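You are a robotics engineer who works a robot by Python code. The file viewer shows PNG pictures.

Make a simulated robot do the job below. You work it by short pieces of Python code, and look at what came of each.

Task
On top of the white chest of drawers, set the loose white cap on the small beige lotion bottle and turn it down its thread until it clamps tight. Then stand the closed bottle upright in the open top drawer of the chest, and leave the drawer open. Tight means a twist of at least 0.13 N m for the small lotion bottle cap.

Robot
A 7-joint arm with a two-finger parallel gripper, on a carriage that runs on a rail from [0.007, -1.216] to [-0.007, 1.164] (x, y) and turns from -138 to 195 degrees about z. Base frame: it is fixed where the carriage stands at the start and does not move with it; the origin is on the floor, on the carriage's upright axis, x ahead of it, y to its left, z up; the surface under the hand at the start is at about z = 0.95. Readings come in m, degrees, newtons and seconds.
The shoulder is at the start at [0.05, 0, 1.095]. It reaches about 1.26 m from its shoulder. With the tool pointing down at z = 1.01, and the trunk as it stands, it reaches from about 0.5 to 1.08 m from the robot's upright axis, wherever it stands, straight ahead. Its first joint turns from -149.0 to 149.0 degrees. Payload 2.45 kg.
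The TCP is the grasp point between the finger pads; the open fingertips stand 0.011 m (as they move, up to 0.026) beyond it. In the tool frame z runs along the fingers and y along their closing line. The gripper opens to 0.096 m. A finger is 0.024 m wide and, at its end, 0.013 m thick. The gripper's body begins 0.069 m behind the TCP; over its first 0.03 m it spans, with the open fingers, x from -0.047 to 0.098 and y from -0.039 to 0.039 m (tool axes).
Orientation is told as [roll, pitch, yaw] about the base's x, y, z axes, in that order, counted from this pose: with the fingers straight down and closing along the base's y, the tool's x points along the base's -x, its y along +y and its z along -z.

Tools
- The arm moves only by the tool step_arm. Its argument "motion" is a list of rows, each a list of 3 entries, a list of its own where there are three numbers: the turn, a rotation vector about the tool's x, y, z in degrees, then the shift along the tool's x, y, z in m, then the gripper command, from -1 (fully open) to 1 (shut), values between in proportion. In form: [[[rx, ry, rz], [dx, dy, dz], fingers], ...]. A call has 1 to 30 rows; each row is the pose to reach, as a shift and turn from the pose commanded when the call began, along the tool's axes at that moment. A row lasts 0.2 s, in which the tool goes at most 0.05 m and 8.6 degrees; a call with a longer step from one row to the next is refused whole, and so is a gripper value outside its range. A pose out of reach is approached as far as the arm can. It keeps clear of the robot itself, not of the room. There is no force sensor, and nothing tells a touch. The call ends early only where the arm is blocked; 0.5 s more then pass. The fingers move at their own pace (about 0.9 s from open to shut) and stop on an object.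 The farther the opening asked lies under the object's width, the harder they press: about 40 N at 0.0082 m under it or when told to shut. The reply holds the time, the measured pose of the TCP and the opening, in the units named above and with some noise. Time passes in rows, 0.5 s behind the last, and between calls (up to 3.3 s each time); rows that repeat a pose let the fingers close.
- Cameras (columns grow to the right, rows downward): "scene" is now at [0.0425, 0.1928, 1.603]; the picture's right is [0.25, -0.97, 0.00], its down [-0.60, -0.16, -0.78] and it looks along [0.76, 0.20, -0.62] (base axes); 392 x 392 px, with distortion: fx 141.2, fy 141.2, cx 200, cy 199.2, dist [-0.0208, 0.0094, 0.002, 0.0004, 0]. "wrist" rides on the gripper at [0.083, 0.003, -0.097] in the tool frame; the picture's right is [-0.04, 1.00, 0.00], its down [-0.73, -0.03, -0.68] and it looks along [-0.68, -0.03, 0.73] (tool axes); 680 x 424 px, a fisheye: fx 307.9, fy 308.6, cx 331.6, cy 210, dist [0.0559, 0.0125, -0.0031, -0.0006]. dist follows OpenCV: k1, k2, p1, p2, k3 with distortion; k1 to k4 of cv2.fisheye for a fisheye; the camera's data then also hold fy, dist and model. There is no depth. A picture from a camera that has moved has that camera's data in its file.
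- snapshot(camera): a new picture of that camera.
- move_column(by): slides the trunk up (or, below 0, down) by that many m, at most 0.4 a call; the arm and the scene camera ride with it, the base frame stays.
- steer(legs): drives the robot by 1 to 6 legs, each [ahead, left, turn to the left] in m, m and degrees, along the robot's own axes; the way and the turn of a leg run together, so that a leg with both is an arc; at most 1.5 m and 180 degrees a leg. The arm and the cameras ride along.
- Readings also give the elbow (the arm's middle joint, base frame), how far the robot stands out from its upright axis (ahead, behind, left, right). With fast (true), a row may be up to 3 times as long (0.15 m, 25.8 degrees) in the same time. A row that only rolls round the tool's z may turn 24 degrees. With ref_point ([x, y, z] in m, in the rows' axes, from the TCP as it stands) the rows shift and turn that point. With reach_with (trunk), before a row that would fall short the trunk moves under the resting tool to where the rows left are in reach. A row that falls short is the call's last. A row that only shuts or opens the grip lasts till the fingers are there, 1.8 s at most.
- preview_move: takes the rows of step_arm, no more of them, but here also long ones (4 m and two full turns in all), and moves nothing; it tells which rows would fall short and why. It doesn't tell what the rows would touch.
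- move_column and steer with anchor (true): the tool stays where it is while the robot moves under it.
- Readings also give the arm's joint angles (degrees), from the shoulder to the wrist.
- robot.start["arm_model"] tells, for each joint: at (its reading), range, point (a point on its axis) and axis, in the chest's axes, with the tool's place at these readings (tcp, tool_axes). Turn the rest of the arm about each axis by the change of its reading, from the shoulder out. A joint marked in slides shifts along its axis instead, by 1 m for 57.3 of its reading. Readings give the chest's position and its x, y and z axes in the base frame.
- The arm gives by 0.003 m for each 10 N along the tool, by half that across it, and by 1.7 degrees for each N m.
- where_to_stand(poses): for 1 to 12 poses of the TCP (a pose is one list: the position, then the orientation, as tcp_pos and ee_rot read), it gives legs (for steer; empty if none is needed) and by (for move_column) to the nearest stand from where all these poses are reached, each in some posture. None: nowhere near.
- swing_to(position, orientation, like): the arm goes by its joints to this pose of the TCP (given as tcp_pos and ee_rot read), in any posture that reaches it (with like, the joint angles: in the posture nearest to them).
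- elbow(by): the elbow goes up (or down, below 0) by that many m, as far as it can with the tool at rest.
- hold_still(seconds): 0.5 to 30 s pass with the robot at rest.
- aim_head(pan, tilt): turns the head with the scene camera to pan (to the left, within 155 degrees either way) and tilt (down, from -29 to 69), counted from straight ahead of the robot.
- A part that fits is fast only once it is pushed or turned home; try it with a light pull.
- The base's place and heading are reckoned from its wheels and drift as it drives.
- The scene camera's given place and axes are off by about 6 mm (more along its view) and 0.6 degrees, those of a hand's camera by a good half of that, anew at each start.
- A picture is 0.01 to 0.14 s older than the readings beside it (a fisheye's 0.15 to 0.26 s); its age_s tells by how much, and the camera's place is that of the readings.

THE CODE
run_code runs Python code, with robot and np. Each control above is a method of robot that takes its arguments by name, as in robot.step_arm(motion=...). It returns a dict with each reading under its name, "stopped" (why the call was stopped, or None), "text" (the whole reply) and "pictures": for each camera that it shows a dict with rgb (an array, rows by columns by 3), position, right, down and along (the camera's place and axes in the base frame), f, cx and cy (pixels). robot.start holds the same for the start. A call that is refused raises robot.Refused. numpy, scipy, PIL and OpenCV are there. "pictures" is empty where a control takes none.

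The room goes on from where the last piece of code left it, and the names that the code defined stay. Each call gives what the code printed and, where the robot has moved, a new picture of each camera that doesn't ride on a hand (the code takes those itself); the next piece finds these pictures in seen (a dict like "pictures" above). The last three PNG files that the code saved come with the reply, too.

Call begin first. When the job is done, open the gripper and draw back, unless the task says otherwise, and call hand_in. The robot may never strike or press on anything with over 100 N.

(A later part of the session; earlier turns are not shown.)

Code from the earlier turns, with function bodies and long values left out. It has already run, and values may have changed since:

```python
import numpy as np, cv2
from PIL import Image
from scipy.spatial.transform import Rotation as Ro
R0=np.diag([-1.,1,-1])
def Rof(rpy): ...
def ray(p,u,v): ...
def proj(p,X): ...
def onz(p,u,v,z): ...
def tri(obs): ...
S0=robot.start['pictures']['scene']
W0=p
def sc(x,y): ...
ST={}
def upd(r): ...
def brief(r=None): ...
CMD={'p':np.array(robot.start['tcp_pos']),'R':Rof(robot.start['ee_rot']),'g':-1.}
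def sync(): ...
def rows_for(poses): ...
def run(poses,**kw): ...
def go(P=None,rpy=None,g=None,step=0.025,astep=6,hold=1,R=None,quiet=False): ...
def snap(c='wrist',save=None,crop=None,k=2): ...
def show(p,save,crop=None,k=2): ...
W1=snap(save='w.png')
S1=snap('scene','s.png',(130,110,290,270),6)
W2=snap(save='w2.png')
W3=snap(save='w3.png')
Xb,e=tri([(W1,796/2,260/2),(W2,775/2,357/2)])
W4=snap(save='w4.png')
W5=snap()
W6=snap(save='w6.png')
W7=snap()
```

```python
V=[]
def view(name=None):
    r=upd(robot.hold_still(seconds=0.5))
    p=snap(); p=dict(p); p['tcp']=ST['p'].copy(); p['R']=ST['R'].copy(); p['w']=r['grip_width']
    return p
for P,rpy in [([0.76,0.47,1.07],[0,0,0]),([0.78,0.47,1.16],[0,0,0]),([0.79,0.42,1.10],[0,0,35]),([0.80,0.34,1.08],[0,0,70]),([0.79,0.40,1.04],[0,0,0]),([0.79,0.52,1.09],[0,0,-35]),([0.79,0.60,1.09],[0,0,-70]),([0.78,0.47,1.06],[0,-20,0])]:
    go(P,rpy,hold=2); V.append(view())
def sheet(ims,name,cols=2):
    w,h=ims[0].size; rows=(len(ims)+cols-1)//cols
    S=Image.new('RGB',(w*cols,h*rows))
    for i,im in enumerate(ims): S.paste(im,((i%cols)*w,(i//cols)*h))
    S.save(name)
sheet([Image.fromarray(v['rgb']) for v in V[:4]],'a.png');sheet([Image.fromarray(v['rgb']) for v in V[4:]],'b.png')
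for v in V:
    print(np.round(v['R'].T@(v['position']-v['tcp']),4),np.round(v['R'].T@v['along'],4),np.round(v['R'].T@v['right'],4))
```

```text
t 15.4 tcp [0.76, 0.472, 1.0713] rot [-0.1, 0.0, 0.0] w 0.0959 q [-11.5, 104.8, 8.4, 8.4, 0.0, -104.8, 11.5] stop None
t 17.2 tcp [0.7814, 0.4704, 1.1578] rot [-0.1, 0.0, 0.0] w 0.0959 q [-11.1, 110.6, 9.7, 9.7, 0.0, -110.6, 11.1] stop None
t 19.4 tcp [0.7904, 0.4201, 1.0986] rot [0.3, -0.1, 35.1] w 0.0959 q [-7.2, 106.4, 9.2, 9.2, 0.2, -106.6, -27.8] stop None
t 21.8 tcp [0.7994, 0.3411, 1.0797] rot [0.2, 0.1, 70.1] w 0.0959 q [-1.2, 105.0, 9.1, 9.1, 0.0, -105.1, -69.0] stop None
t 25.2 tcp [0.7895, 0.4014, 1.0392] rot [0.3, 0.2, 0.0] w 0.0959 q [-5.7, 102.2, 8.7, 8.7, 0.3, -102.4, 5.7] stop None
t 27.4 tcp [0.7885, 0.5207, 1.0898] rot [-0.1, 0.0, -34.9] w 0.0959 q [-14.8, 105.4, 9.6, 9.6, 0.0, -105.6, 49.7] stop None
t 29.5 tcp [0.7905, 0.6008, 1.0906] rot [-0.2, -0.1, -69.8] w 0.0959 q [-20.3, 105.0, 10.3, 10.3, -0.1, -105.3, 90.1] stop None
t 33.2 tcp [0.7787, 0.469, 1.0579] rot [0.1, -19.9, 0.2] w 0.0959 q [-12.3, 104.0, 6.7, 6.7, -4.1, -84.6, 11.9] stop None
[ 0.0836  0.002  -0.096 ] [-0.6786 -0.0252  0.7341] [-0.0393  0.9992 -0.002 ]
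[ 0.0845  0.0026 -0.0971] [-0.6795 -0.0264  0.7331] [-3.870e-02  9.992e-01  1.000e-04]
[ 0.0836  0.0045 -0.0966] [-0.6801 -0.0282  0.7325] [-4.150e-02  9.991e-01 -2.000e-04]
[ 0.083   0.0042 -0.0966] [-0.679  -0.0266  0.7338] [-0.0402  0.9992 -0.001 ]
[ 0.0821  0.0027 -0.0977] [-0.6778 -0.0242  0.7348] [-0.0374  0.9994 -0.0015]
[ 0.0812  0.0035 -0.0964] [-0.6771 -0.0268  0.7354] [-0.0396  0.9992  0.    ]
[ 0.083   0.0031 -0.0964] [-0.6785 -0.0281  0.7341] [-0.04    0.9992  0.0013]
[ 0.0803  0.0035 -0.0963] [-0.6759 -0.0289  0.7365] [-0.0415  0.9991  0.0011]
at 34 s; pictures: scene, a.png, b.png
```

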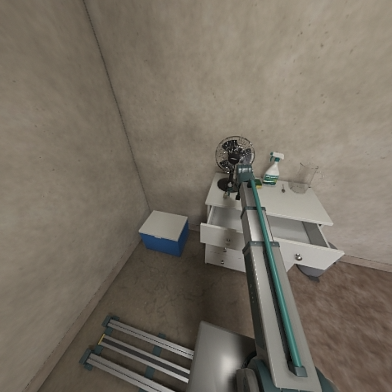

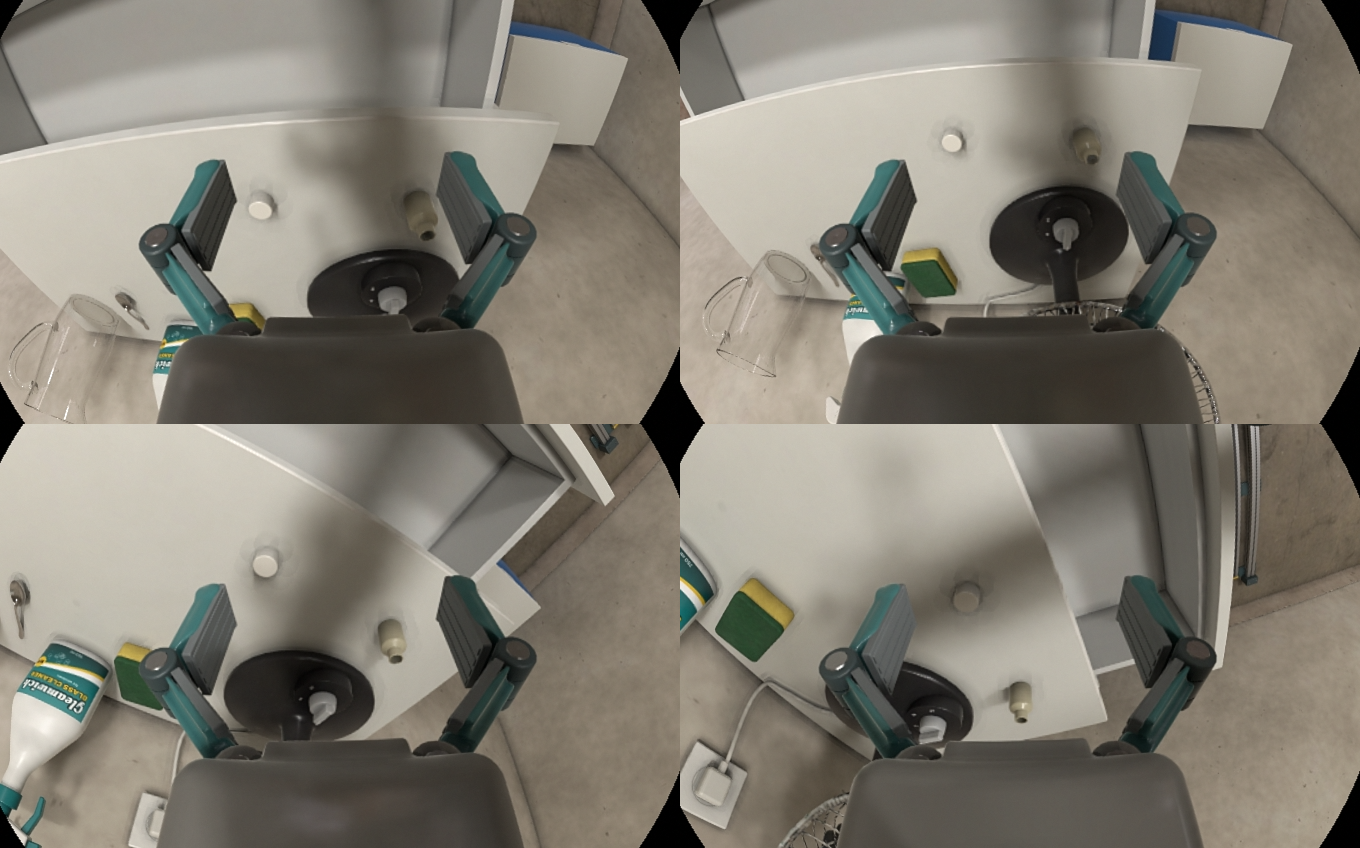

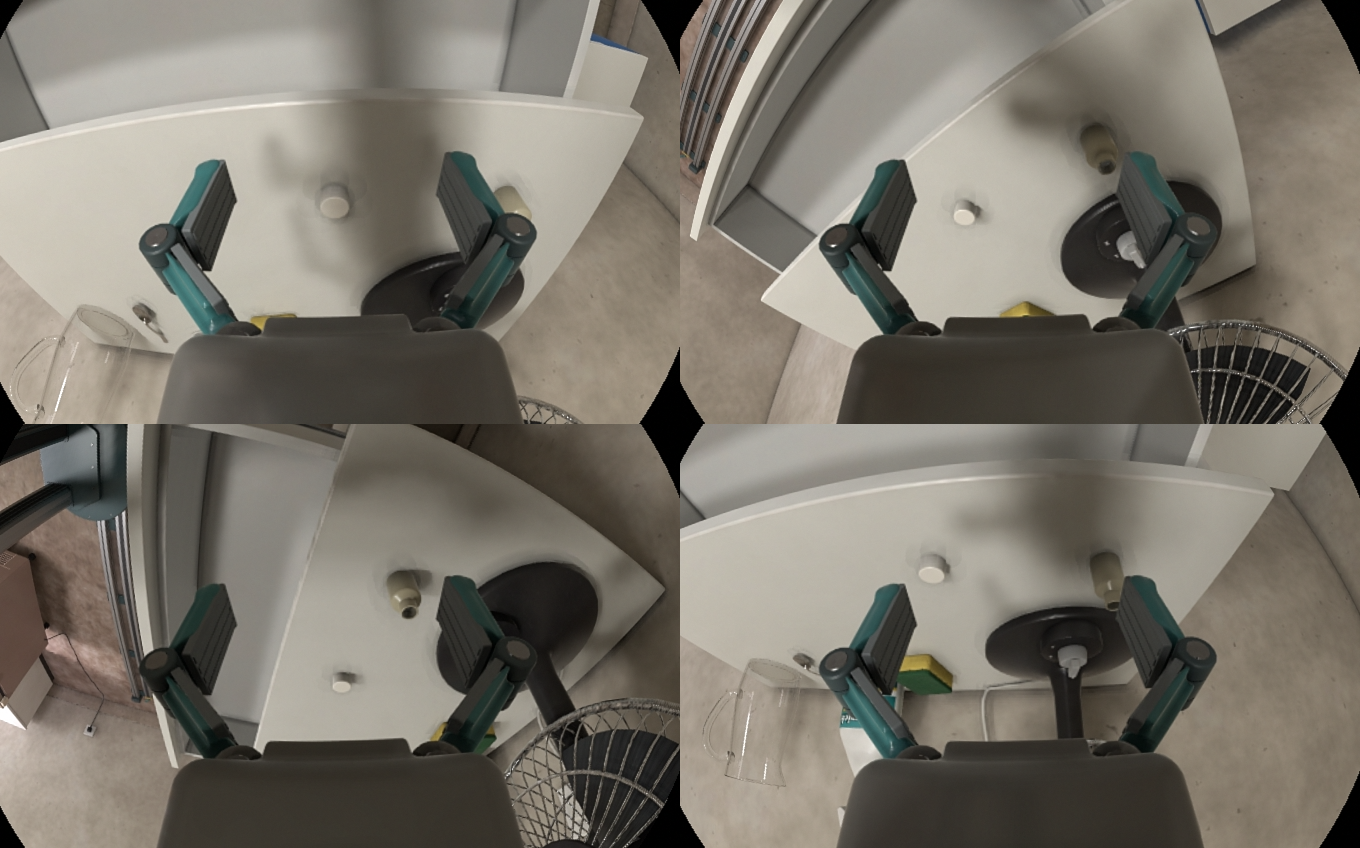

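```python
from PIL import ImageDraw
def crop(p,c,h=20,k=8,gain=None):
    x0,y0=int(round(c[0]))-h,int(round(c[1]))-h
    im=Image.fromarray(p['rgb']).crop((x0,y0,x0+2*h,y0+2*h))
    if gain:
        a=np.asarray(im).astype(float); lo,hi=np.percentile(a,[0.5,99.5]); im=Image.fromarray(np.clip((a-lo)/(hi-lo)*255,0,255).astype('uint8'))
    return im.resize((2*h*k,2*h*k),Image.BICUBIC),(x0,y0)
capc=[(261,208),(272,143),(265,140),(286,175),(335,205),(284,214),(341,262),(253,147)]
mouc=[(427,235),(413,159),(395,235),(342,295),None,(427,166),(409,189),(433,181)]
ims=[crop(v,c,gain=1)[0] for v,c in zip(V,capc)]
sheet(ims,'a.png',4)
ims=[crop(v,c or (510,210),gain=1)[0] for v,c in zip(V,mouc)]
sheet(ims,'b.png',4)
L=[];C=[]
for i in range(8):
    r=robot.hold_still(seconds=0.5); L.append(r['tcp_pos']+r['ee_rot']+[r['grip_width']]+r['joint angles']); p=snap(); C.append(np.r_[p['position'],p['along'],p['right']])
np.set_printoptions(suppress=True,precision=4,linewidth=170)
print(np.array(L));print(np.array(C))
```

```text
[[  0.7787   0.4692   1.058    0.1    -19.9      0.1      0.0959 -12.3    104.       6.7      6.7     -4.1    -84.6     12.    ]
 [  0.7787   0.4692   1.058    0.1    -19.9      0.1      0.0959 -12.3    104.       6.7      6.7     -4.1    -84.6     12.    ]
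 [  0.7786   0.4692   1.058    0.1    -19.9      0.1      0.0959 -12.3    104.       6.7      6.7     -4.1    -84.6     12.    ]
 [  0.7786   0.4692   1.058    0.1    -19.9      0.1      0.0959 -12.3    104.       6.7      6.7     -4.1    -84.6     12.    ]
 [  0.7786   0.4691   1.058    0.1    -19.9      0.1      0.0959 -12.3    104.       6.7      6.7     -4.1    -84.6     12.    ]
 [  0.7786   0.4692   1.058    0.1    -19.9      0.1      0.0959 -12.3    104.       6.7      6.7     -4.1    -84.6     12.    ]
 [  0.7786   0.4691   1.058    0.1    -19.9      0.1      0.0959 -12.3    104.       6.7      6.7     -4.1    -84.6     12.    ]
 [  0.7786   0.4692   1.058    0.1    -19.9      0.1      0.0959 -12.3    104.       6.7      6.7     -4.1    -84.6     12.    ]]
[[ 0.6704  0.4723  1.1212  0.8862 -0.0263 -0.4625  0.0374  0.9992  0.0148]
 [ 0.6704  0.4723  1.1212  0.8862 -0.0263 -0.4626  0.0374  0.9992  0.0148]
 [ 0.6704  0.4722  1.1212  0.8862 -0.0263 -0.4625  0.0374  0.9992  0.0148]
 [ 0.6704  0.4722  1.1212  0.8862 -0.0263 -0.4626  0.0374  0.9992  0.0148]
 [ 0.6704  0.4722  1.1212  0.8862 -0.0264 -0.4626  0.0375  0.9992  0.0148]
 [ 0.6704  0.4722  1.1212  0.8862 -0.0263 -0.4625  0.0374  0.9992  0.0148]
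 [ 0.6704  0.4722  1.1212  0.8862 -0.0263 -0.4626  0.0375  0.9992  0.0148]
 [ 0.6704  0.4723  1.1212  0.8862 -0.0263 -0.4625  0.0374  0.9992  0.0148]]
at 38 s; pictures: scene, a.png, b.png
```

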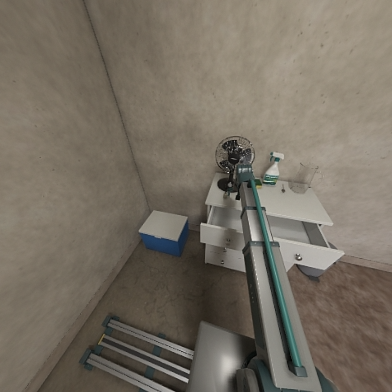

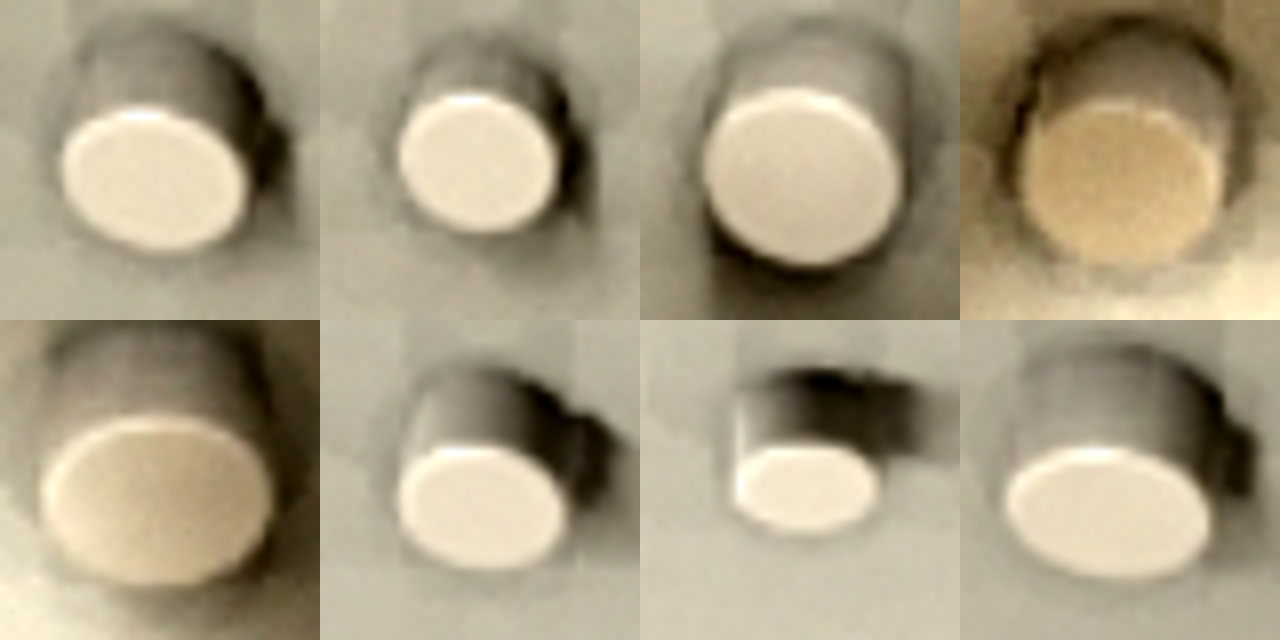

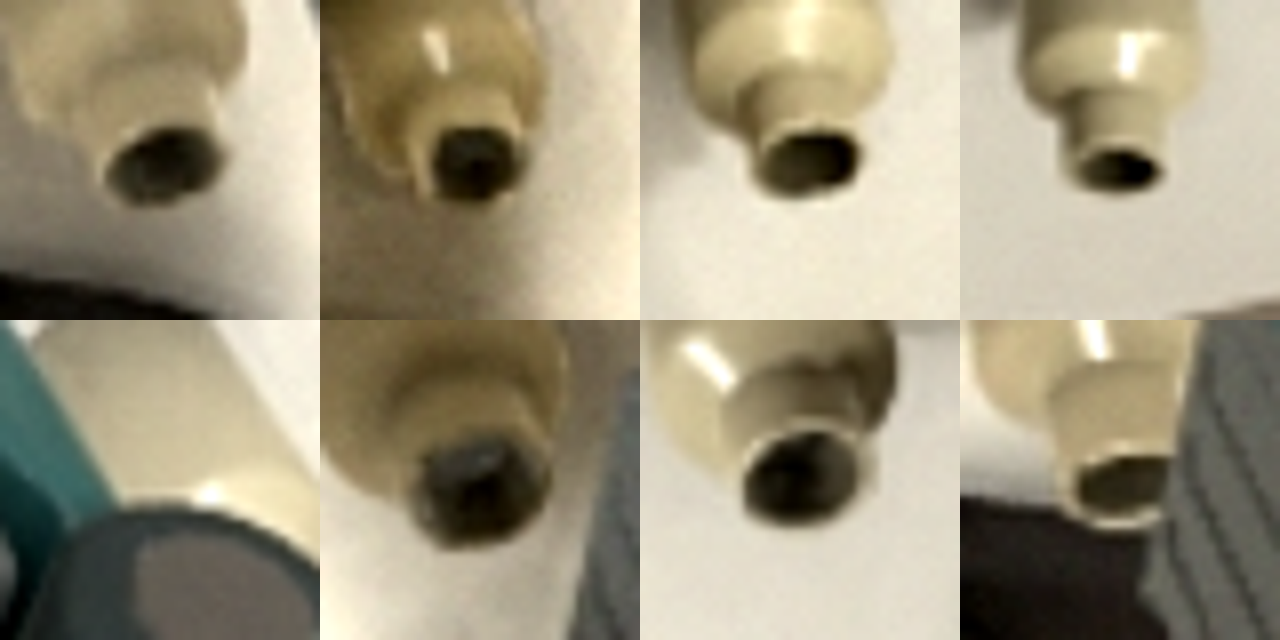

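```python
def unc(c,xy,i,h=20,k=8,cols=4):
    x=xy[0]-(i%cols)*2*h*k; y=xy[1]-(i//cols)*2*h*k
    return (round(c[0])-h+(x+.5)/k-.5, round(c[1])-h+(y+.5)/k-.5)
capm=[(154,179),(478,162),(802,177),(1122,184),(156,501),(482,508),(806,488),(1108,513)]
moum=[(163,166),(476,163),(808,163),(1117,170),None,(481,488),(802,477),None]
OBS={'cap':[(i,unc(capc[i],capm[i],i)) for i in range(8)],'mouth':[(i,unc(mouc[i],moum[i],i)) for i in range(8) if moum[i]]}
for n,o in OBS.items(): 
    X,e=tri([(V[i],*uv) for i,uv in o]);print(n,X,np.array(e))
corn=[(558,122),(521,69),(541,184),(426,296),(643,117),None,None,(592,66)]
ims=[crop(v,c or (510,210),gain=1)[0] for v,c in zip(V,corn)]
sheet(ims,'a.png',4)
```

```text
cap [0.8665 0.3998 0.9596] [0.0007 0.0006 0.0011 0.0011 0.0012 0.0014 0.0008 0.0009]
mouth [0.8726 0.5496 0.9914] [0.0003 0.0005 0.0003 0.001  0.0018 0.0008]
at 38 s; pictures: a.png
```

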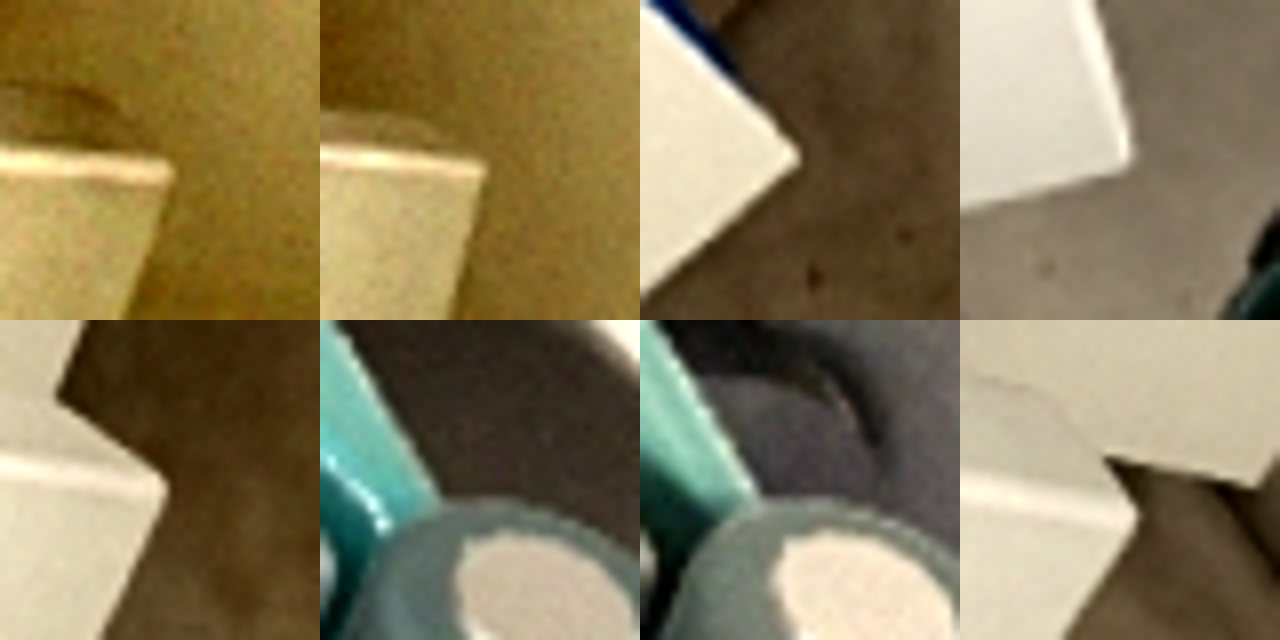

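```python
from scipy.optimize import least_squares
cornm=[(173,172),(486,170),(803,158),(1133,162),(168,487),None,None,(1139,516)]
OBS['corner']=[(i,unc(corn[i],cornm[i],i)) for i in range(8) if cornm[i]]
def camM(p): return np.stack([p['right'],p['down'],p['along']],1)
Tc=np.mean([v['R'].T@(v['position']-v['tcp']) for v in V],0)
Rc=Ro.from_matrix([v['R'].T@camM(v) for v in V]).mean().as_matrix()
def corr(p,x,mode):
    q=dict(p)
    if mode=='given': M=camM(p); o=p['position']
    else: M=p['R']@Rc; o=p['tcp']+p['R']@Tc
    q['position']=o+M@x[:3]; M=M@Ro.from_rotvec(x[3:6]).as_matrix()
    q['right'],q['down'],q['along']=M.T
    return q
FIT={}
for mode in ['given','tcp']:
    names=list(OBS)
    def res(x):
        out=[]
        for j,n in enumerate(names):
            for i,uv in OBS[n]: out+=list((proj(corr(V[i],x,mode),x[6+3*j:9+3*j])[0]-uv)/0.5)
        return np.r_[out,x[:3]/0.003,x[3:6]/np.radians(0.35)]
    x0=np.r_[np.zeros(6),np.concatenate([tri([(V[i],*uv) for i,uv in OBS[n]])[0] for n in names])]
    s=least_squares(res,x0,x_scale=0.001);FIT[mode]=s.x
    print(mode,'rms px',np.sqrt(np.mean(s.fun[:-6]**2))*.5,s.x[:3],np.degrees(s.x[3:6]));print(s.x[6:].reshape(-1,3)); print(np.sqrt(np.diag(np.linalg.inv(s.jac.T@s.jac))))
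print(Tc)
```

```text
given rms px 4.348098433567671 [-0.0033  0.0026 -0.0075] [-0.3306  0.1315 -0.9664]
[[0.867  0.3965 0.9662]
 [0.872  0.5485 0.9962]
 [0.7704 0.6606 0.9615]]
[0.0009 0.0011 0.0009 0.0019 0.0028 0.0026 0.0003 0.0003 0.0013 0.0003 0.0004 0.0013 0.0008 0.001  0.0012]
tcp rms px 4.393289023308565 [-0.0034  0.0004 -0.0039] [-0.1961  0.1768 -0.8254]
[[0.8677 0.3967 0.9613]
 [0.8728 0.5486 0.9919]
 [0.772  0.6633 0.9554]]
[0.0009 0.0011 0.0009 0.0019 0.0028 0.0026 0.0003 0.0003 0.0013 0.0003 0.0004 0.0013 0.0008 0.001  0.0012]
[ 0.0827  0.0032 -0.0966]
at 38 s; pictures: none, as the robot has not moved
```

```python
OBS['corner']=[o for o in OBS['corner'] if o[0]!=2]
for mode in ['given','tcp']:
    x0=np.r_[np.zeros(6),np.concatenate([tri([(V[i],*uv) for i,uv in OBS[n]])[0] for n in names])]
    s=least_squares(res,x0,x_scale=0.001);FIT[mode]=s.x
    print(mode,'rms px',np.sqrt(np.mean(s.fun[:-6]**2))*.5,s.x[:3],np.degrees(s.x[3:6]));print(s.x[6:].reshape(-1,3)); print(np.round(s.fun*.5,1))
```

```text
given rms px 0.5952264730411827 [-0.0009  0.0016 -0.002 ] [-0.1644 -0.0301  0.1378]
[[0.8663 0.399  0.9632]
 [0.873  0.5486 0.9946]
 [0.784  0.6735 0.9502]]
[ 0.2  0.8  0.5 -0.2 -0.4  0.5  0.   0.4 -0.9 -1.  -0.2 -1.   0.2  0.7  0.2  0.1  0.2  0.4  0.2  0.3  0.1 -0.2 -0.3 -0.6  0.1 -1.6  0.4  1.4 -0.2  1.  -0.2 -0.4 -0.
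 -0.1 -0.7 -0.6  1.   0.2 -0.2  0.3 -0.3 -0.2 -0.   0.2]
tcp rms px 0.4016807265188534 [-0.0008 -0.0004  0.0015] [ 0.0192 -0.0138  0.2276]
[[0.8669 0.3993 0.9583]
 [0.8738 0.5488 0.9903]
 [0.7857 0.6765 0.9439]]
[-0.4 -0.2 -0.2 -0.3  0.1  0.6  0.4  0.2 -0.8  0.2  0.6 -0.6  0.2  0.4  0.2 -0.2 -0.6 -0.3 -0.2 -0.   0.5  0.4 -0.1 -0.1  0.3 -0.8  0.4  0.7 -0.3  0.   0.4 -0.8 -0.3
  0.4 -0.4 -0.   0.   0.3 -0.1 -0.1  0.2  0.  -0.   0.3]
at 38 s; pictures: none, as the robot has not moved
```

```python
XC=FIT['tcp'][:6]
def cal(p): return corr(p,XC,'tcp')
def circ(c,r,n=60):
    a=np.linspace(0,2*np.pi,n); return np.array(c)+np.stack([r*np.cos(a),r*np.sin(a),0*a],1)
def overlay(p,center,circles,h=32,k=6,gain=1,dots=True):
    q=cal(p); c=proj(q,center)[0]; im,(x0,y0)=crop(p,c,h,k,gain); d=ImageDraw.Draw(im)
    for cc,r in circles:
        uv=(proj(q,circ(cc,r,40))-[x0,y0]+.5)*k-.5
        for u,v in uv: d.ellipse((u-1,v-1,u+1,v+1),fill=(255,0,0))
    return im
cap=FIT['tcp'][6:9];mo=FIT['tcp'][9:12];ZT=0.943
sheet([overlay(V[i],cap,[(cap,0.011),([*cap[:2],ZT],0.011)],h=26) for i in range(8)],'a.png',4)
sheet([overlay(V[i],[*mo[:2],0.967],[(mo,0.007),([*mo[:2],ZT],0.0125),([*mo[:2],0.975],0.0125)],h=40,k=5) for i in (0,2,3,5,6,7)],'b.png',3)
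```

```text
at 38 s; pictures: a.png, b.png
```

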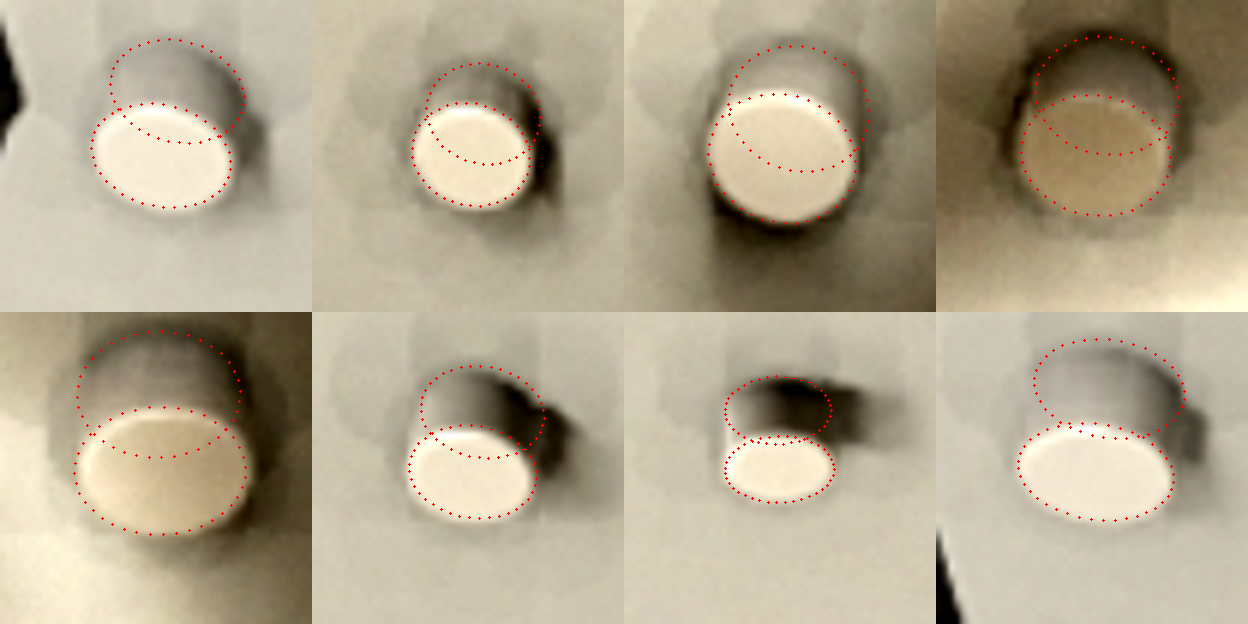

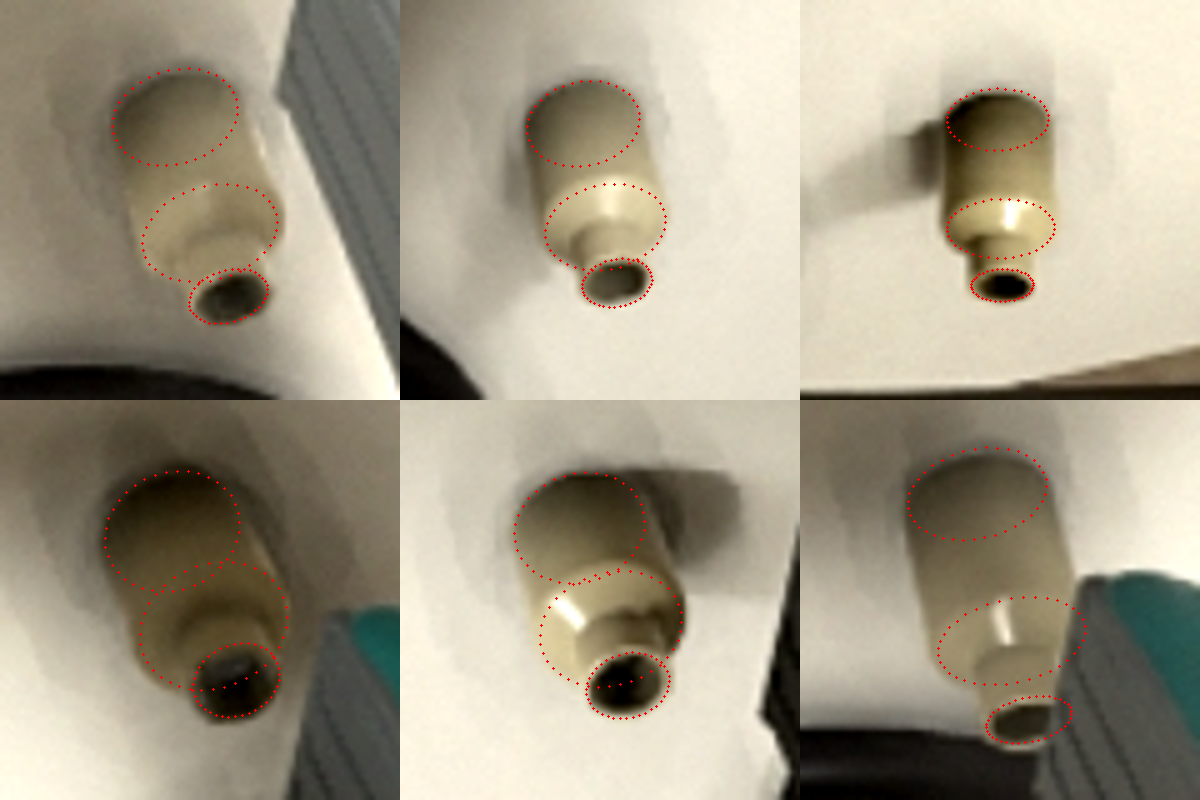

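```python
def G(w): return 1-w/0.048
go([0.80,0.5488,1.04],[0,0,0],g=G(0.06),hold=3)
A=view(); show(A,'a.png')
go([0.845,0.5488,1.03],[0,0,0],hold=2,step=0.015)
B=view(); show(B,'b.png')
for v in (A,B): print(v['tcp'],v['w'],proj(cal(v),mo)*2)
S=snap('scene','s.png',(190,130,290,230),9)
```

```text
t 39.2 tcp [0.8, 0.5493, 1.0382] rot [0.2, 0.1, -0.1] w 0.0598 q [-16.5, 101.6, 9.8, 9.8, 0.2, -101.6, 16.6] stop None
t 41.1 tcp [0.8439, 0.5492, 1.0313] rot [0.3, 0.0, 0.0] w 0.0598 q [-15.6, 100.4, 10.9, 10.9, 0.3, -100.4, 15.7] stop None
[0.8    0.549  1.0384] 0.0598 [[673.0045 470.0642]]
[0.844  0.5492 1.0312] 0.0598 [[667.8779 384.0798]]
at 42 s; pictures: scene, a.png, b.png, s.png
```

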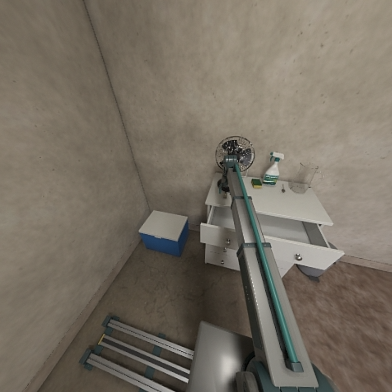

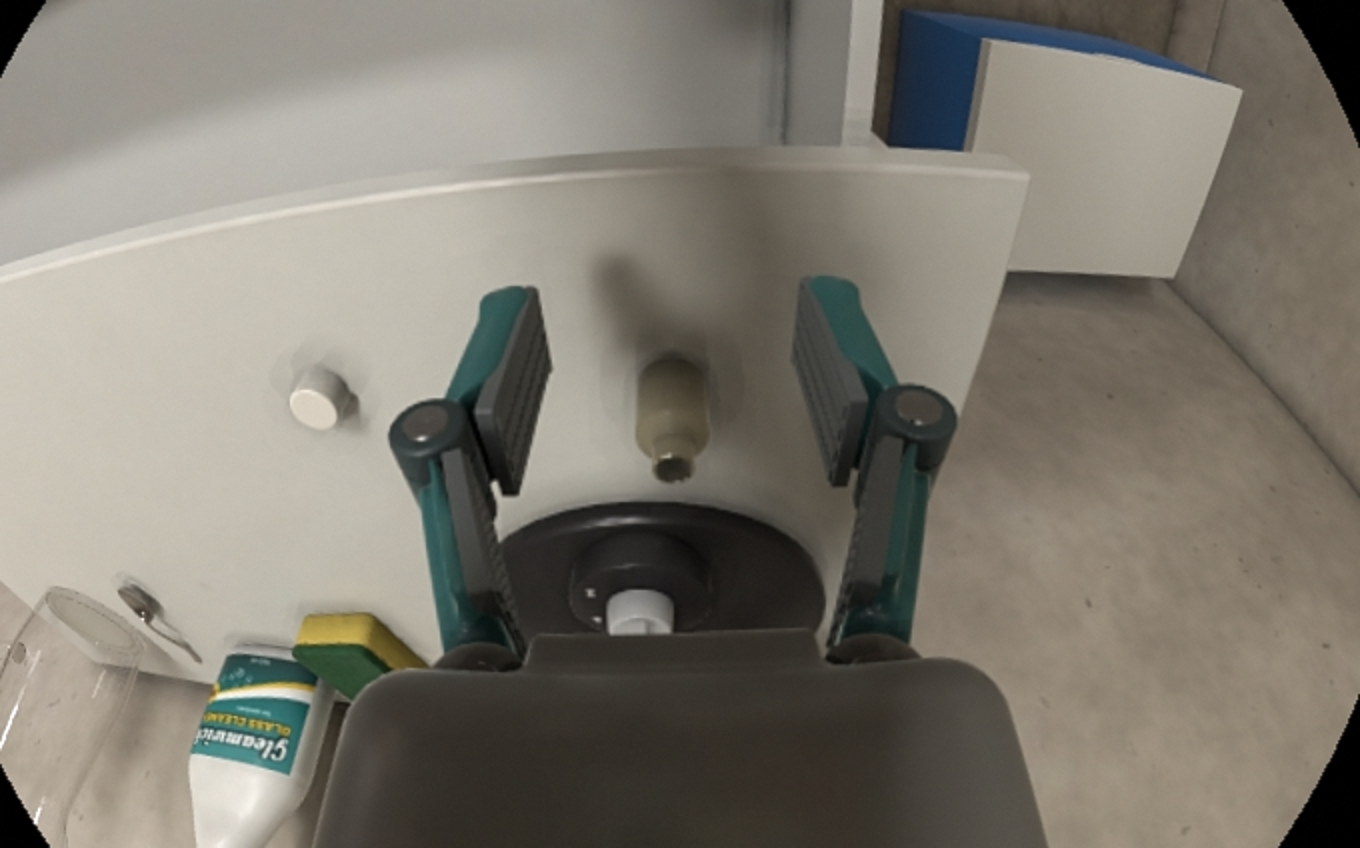

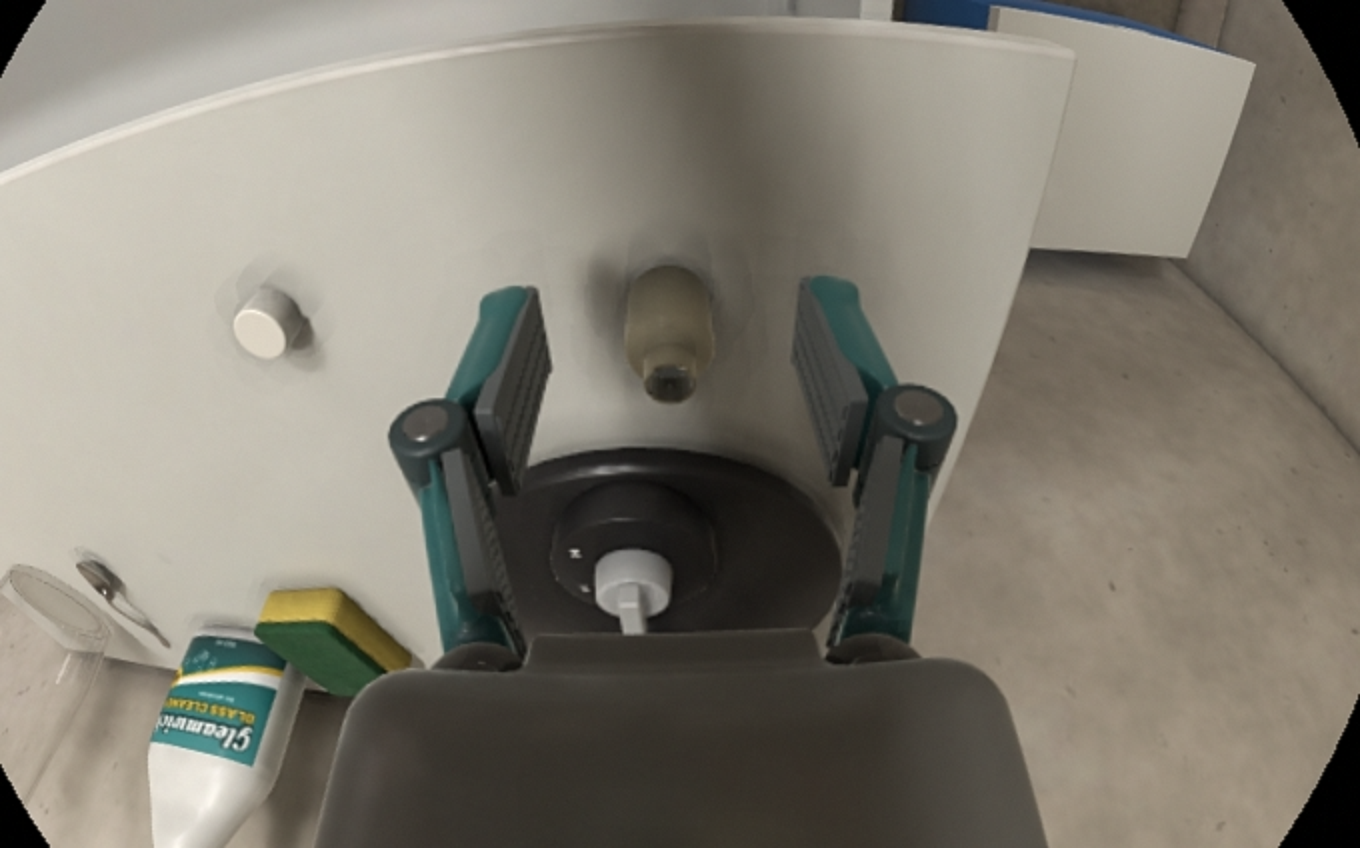

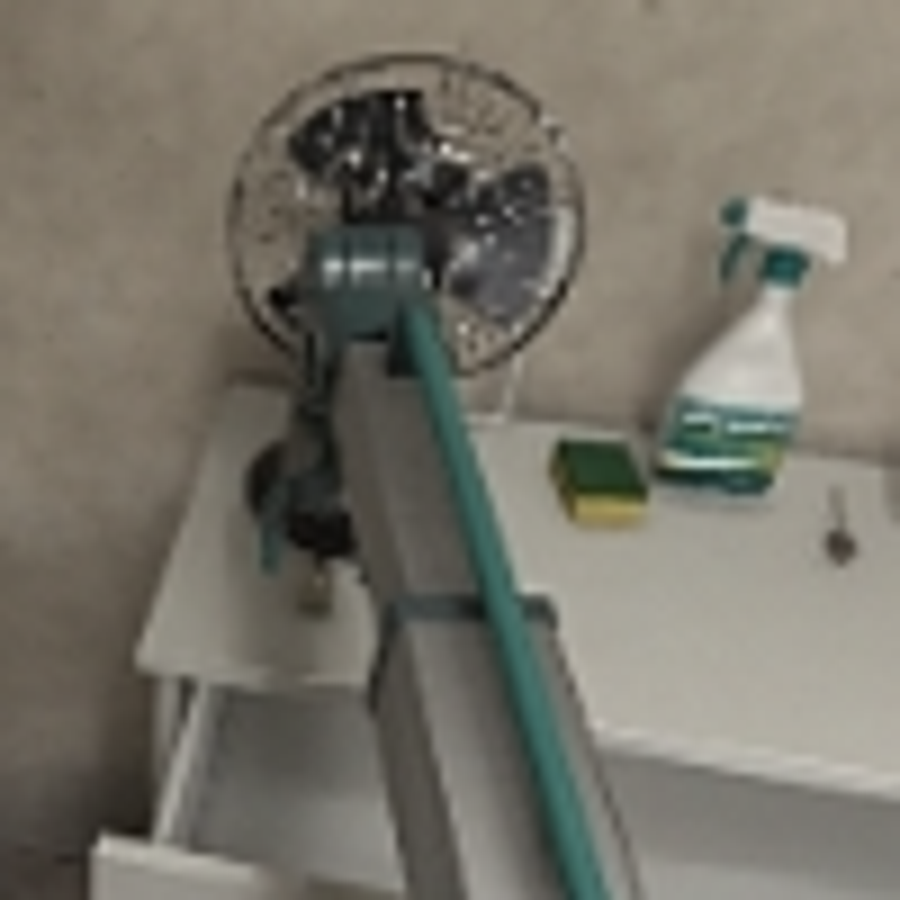

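```python
def toolcam(p):
    q=dict(p); q['R']=np.eye(3); q['tcp']=np.zeros(3); return corr(q,XC,'tcp')
TC=toolcam(B)
def ony(u,v,y):
    o,d=ray(TC,u,v); return o+d*(y-o[1])/d[1]
for uv,y in [((538,289),-.03),((552,370),-.03),((519,493),-.03),((494,413),-.03),((803,280),.03),((791,359),.03),((832,484),.03),((849,404),.03)]:
    print(ony(uv[0]/2-.25,uv[1]/2-.25,y))
go([0.8738,0.5488,1.02],step=0.015)
go([0.8738,0.5488,0.978],step=0.01,hold=2)
A=view(); show(A,'a.png')
```

```text
[ 0.0098 -0.03    0.03  ]
[-0.0133 -0.03    0.0284]
[-0.0087 -0.03   -0.0168]
[ 0.0128 -0.03   -0.0169]
[0.0154 0.03   0.02  ]
[-0.0088  0.03    0.0237]
[-0.0029  0.03   -0.022 ]
[ 0.0165  0.03   -0.0218]
t 42.7 tcp [0.8744, 0.548, 1.02] rot [0.3, 0.1, 0.0] w 0.0598 q [-15.0, 99.4, 11.7, 11.7, 0.3, -99.4, 15.1] stop None
t 44.1 tcp [0.8733, 0.5499, 0.9766] rot [0.3, 0.0, 0.0] w 0.0598 q [-15.1, 96.6, 11.5, 11.5, 0.2, -96.6, 15.2] stop None
at 45 s; pictures: scene, a.png
```

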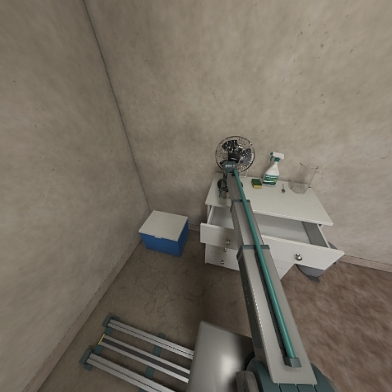

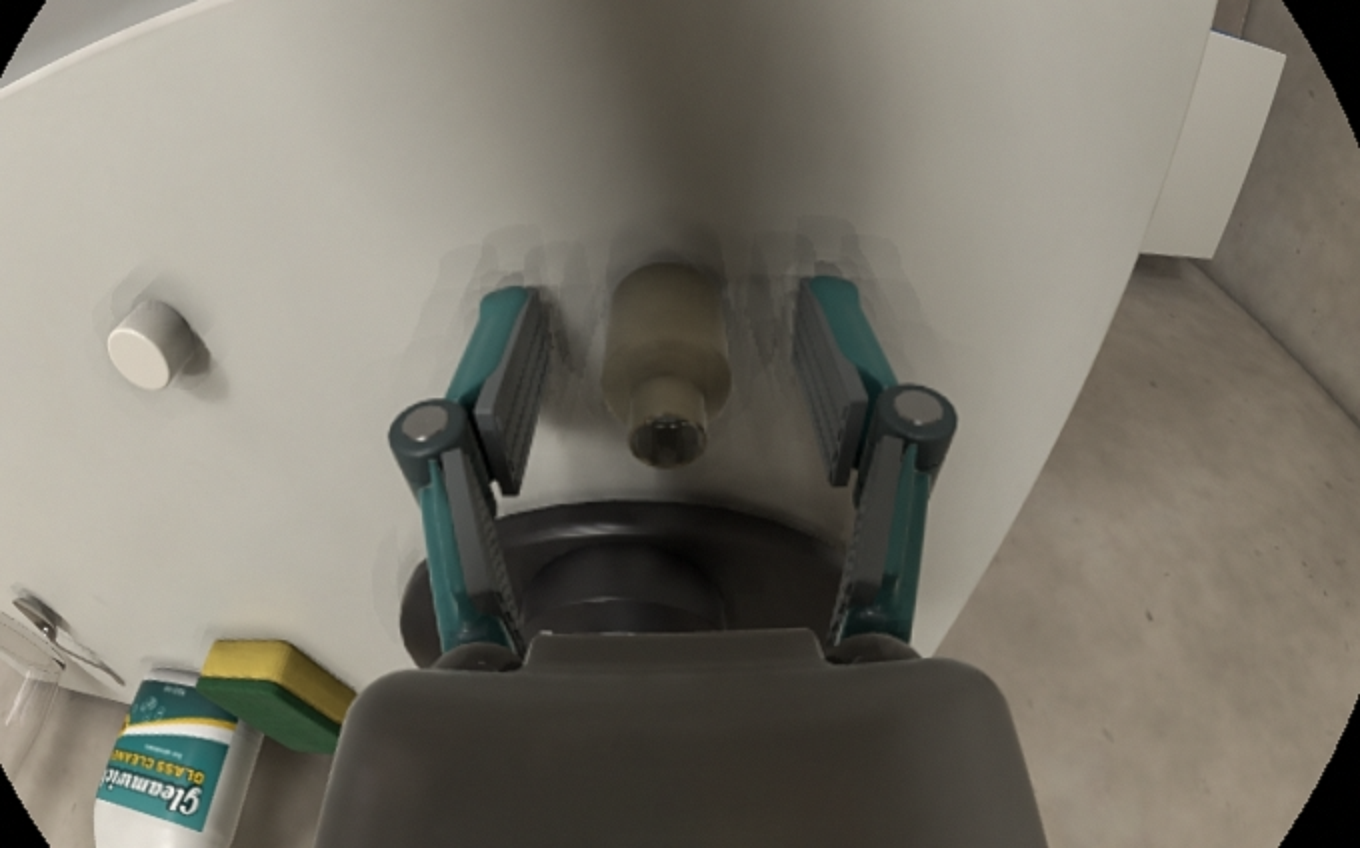

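```python
go(g=G(0.036),hold=2)
go(g=G(0.028),hold=2)
go(g=G(0.021),hold=3)
A=view(); show(A,'a.png',(240,100,440,280),5); print(A['tcp'],A['w'])
go([0.8738,0.5488,1.01],step=0.008,hold=2)
B=view(); show(B,'b.png',(240,100,440,280),5); print(B['tcp'],B['w'])
```

```text
t 46.2 tcp [0.8732, 0.5499, 0.9768] rot [0.3, 0.0, 0.0] w 0.036 q [-15.1, 96.6, 11.5, 11.5, 0.2, -96.6, 15.2] stop None
t 47.4 tcp [0.8732, 0.5499, 0.9768] rot [0.3, 0.0, 0.0] w 0.028 q [-15.1, 96.6, 11.5, 11.5, 0.2, -96.6, 15.2] stop None
t 48.8 tcp [0.8732, 0.5499, 0.9768] rot [0.2, 0.0, 0.0] w 0.0274 q [-15.1, 96.6, 11.5, 11.5, 0.2, -96.6, 15.2] stop None
[0.8732 0.5499 0.9768] 0.0274
t 50.8 tcp [0.8734, 0.5502, 1.0104] rot [0.3, 0.0, 0.0] w 0.0274 q [-15.1, 98.7, 11.6, 11.6, 0.2, -98.7, 15.2] stop None
[0.8733 0.5502 1.0102] 0.0274
at 51 s; pictures: scene, a.png, b.png
```

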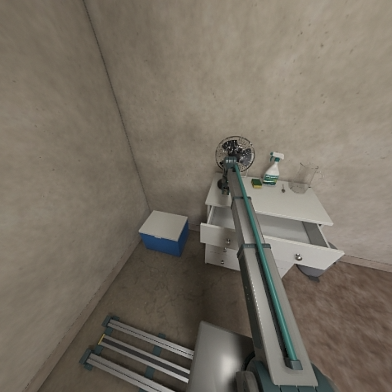

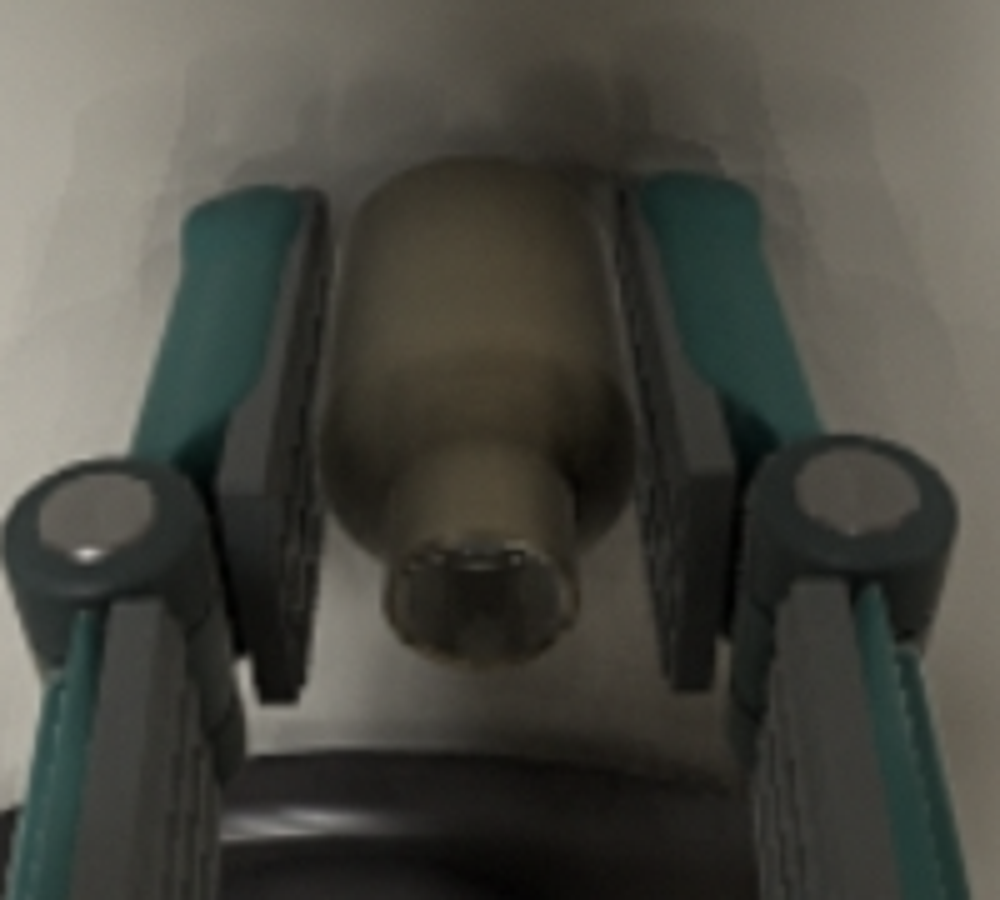

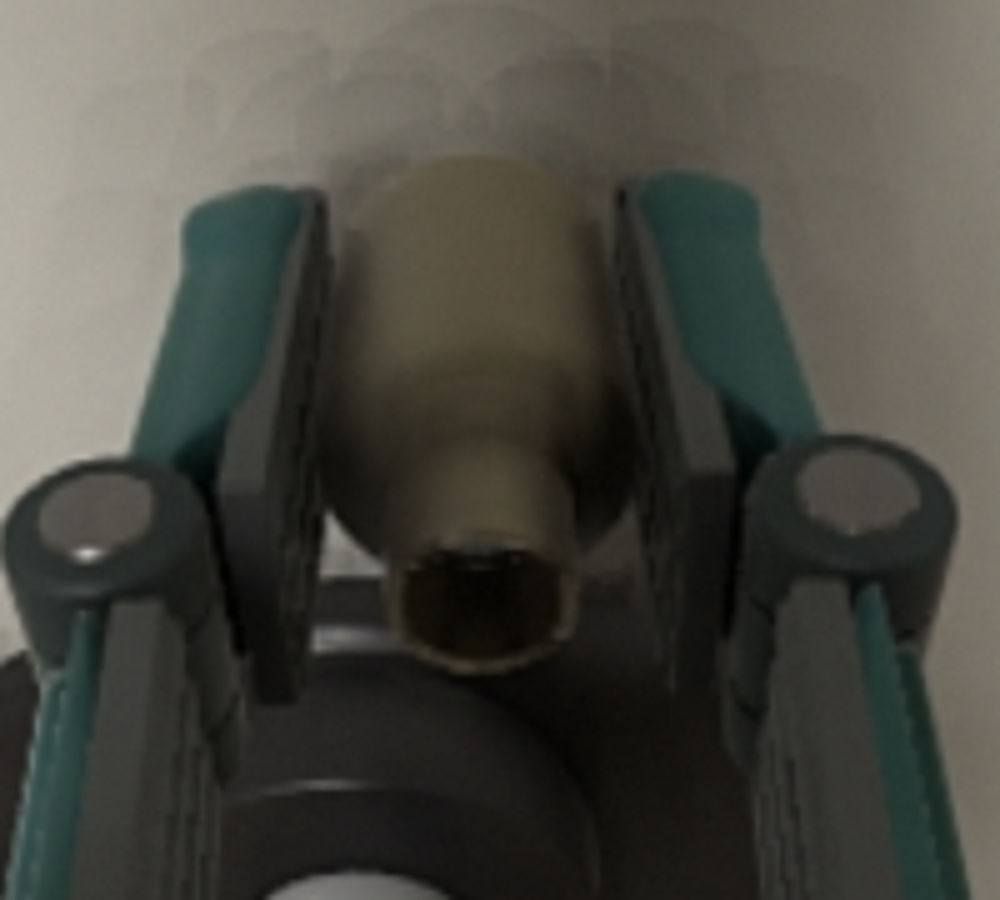

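```python
go([0.84,0.5488,1.03],step=0.015)
go([0.86,0.27,1.03],step=0.025)
go([0.86,0.27,0.984],step=0.012,hold=2)
def tcp_cam(p):
    M=camM(p); R=M@Rc.T; return p['position']-R@Tc, Ro.from_matrix(R@R0.T).as_euler('xyz',degrees=True)
def rd(tag=''):
    p=snap(); t,e=tcp_cam(p)
    cm=Ro.from_matrix(CMD['R']@R0.T).as_euler('xyz',degrees=True)
    print(tag,'cmd',np.round(CMD['p'],4),round(cm[2],1),'| d_tcp mm',np.round((ST['p']-CMD['p'])*1e3,1),np.round((ST['rpy']-cm+180)%360-180,1),'| d_cam',np.round((t-CMD['p'])*1e3,1),np.round((e-cm+180)%360-180,2),'w',ST['r']['grip_width'],'q7',ST['r']['joint angles'][6])
    return p
rd()
for z in [0.982,0.980,0.978,0.977,0.976,0.975,0.974]:
    go([0.86,0.27,z],hold=2,quiet=True); p=rd()
show(p,'a.png')
```

```text
t 52.3 tcp [0.8407, 0.5497, 1.0293] rot [0.3, -0.1, -0.1] w 0.0274 q [-15.7, 100.4, 10.8, 10.8, 0.2, -100.3, 15.8] stop None
t 55.2 tcp [0.8618, 0.2701, 1.0293] rot [0.0, -0.1, 0.0] w 0.0274 q [4.0, 100.5, 10.5, 10.5, 0.0, -100.4, -4.0] stop None
t 56.5 tcp [0.859, 0.2709, 0.9826] rot [-0.1, -0.1, 0.0] w 0.0274 q [3.8, 97.3, 10.3, 10.3, -0.1, -97.2, -3.8] stop None
 cmd [0.86  0.27  0.984] 0.0 | d_tcp mm [-1.   0.9 -1.4] [-0.1 -0.1  0. ] | d_cam [-0.3 -0.1 -0.4] [-0.14 -0.07  0.  ] w 0.0274 q7 -3.8
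 cmd [0.86  0.27  0.982] 0.0 | d_tcp mm [ 0.  1. -1.] [-0.1 -0.1  0. ] | d_cam [-1.2 -0.7 -1.4] [-0.14 -0.13 -0.09] w 0.0274 q7 -3.8
 cmd [0.86 0.27 0.98] 0.0 | d_tcp mm [-0.1  0.8 -2. ] [-0.1 -0.1  0. ] | d_cam [-0.6  1.6 -2.5] [ 0.02 -0.15 -0.02] w 0.0274 q7 -3.8
 cmd [0.86  0.27  0.978] 0.0 | d_tcp mm [-0.2  0.8 -0.5] [-0.1 -0.1  0. ] | d_cam [-0.6  1.7 -1. ] [ 0.04 -0.16 -0.02] w 0.0274 q7 -3.8
 cmd [0.86  0.27  0.977] 0.0 | d_tcp mm [0.6 0.9 2.5] [ 0.  -0.2  0. ] | d_cam [-0.7  0.2  0.3] [-0.03 -0.23 -0.09] w 0.0274 q7 -3.8
 cmd [0.86  0.27  0.976] 0.0 | d_tcp mm [0.6 0.9 3.5] [ 0.  -0.1  0. ] | d_cam [-0.7  0.2  1.4] [-0.03 -0.22 -0.09] w 0.0274 q7 -3.8
 cmd [0.86  0.27  0.975] 0.0 | d_tcp mm [0.6 0.8 4.5] [ 0.1 -0.2  0. ] | d_cam [-0.7  0.1  2.3] [ 0.06 -0.23 -0.06] w 0.0274 q7 -3.9
 cmd [0.86  0.27  0.974] 0.0 | d_tcp mm [0.5 0.7 5.4] [ 0.  -0.2  0. ] | d_cam [-0.8  0.   3.3] [-0.01 -0.29 -0.08] w 0.0274 q7 -3.9
at 61 s; pictures: scene, a.png
```

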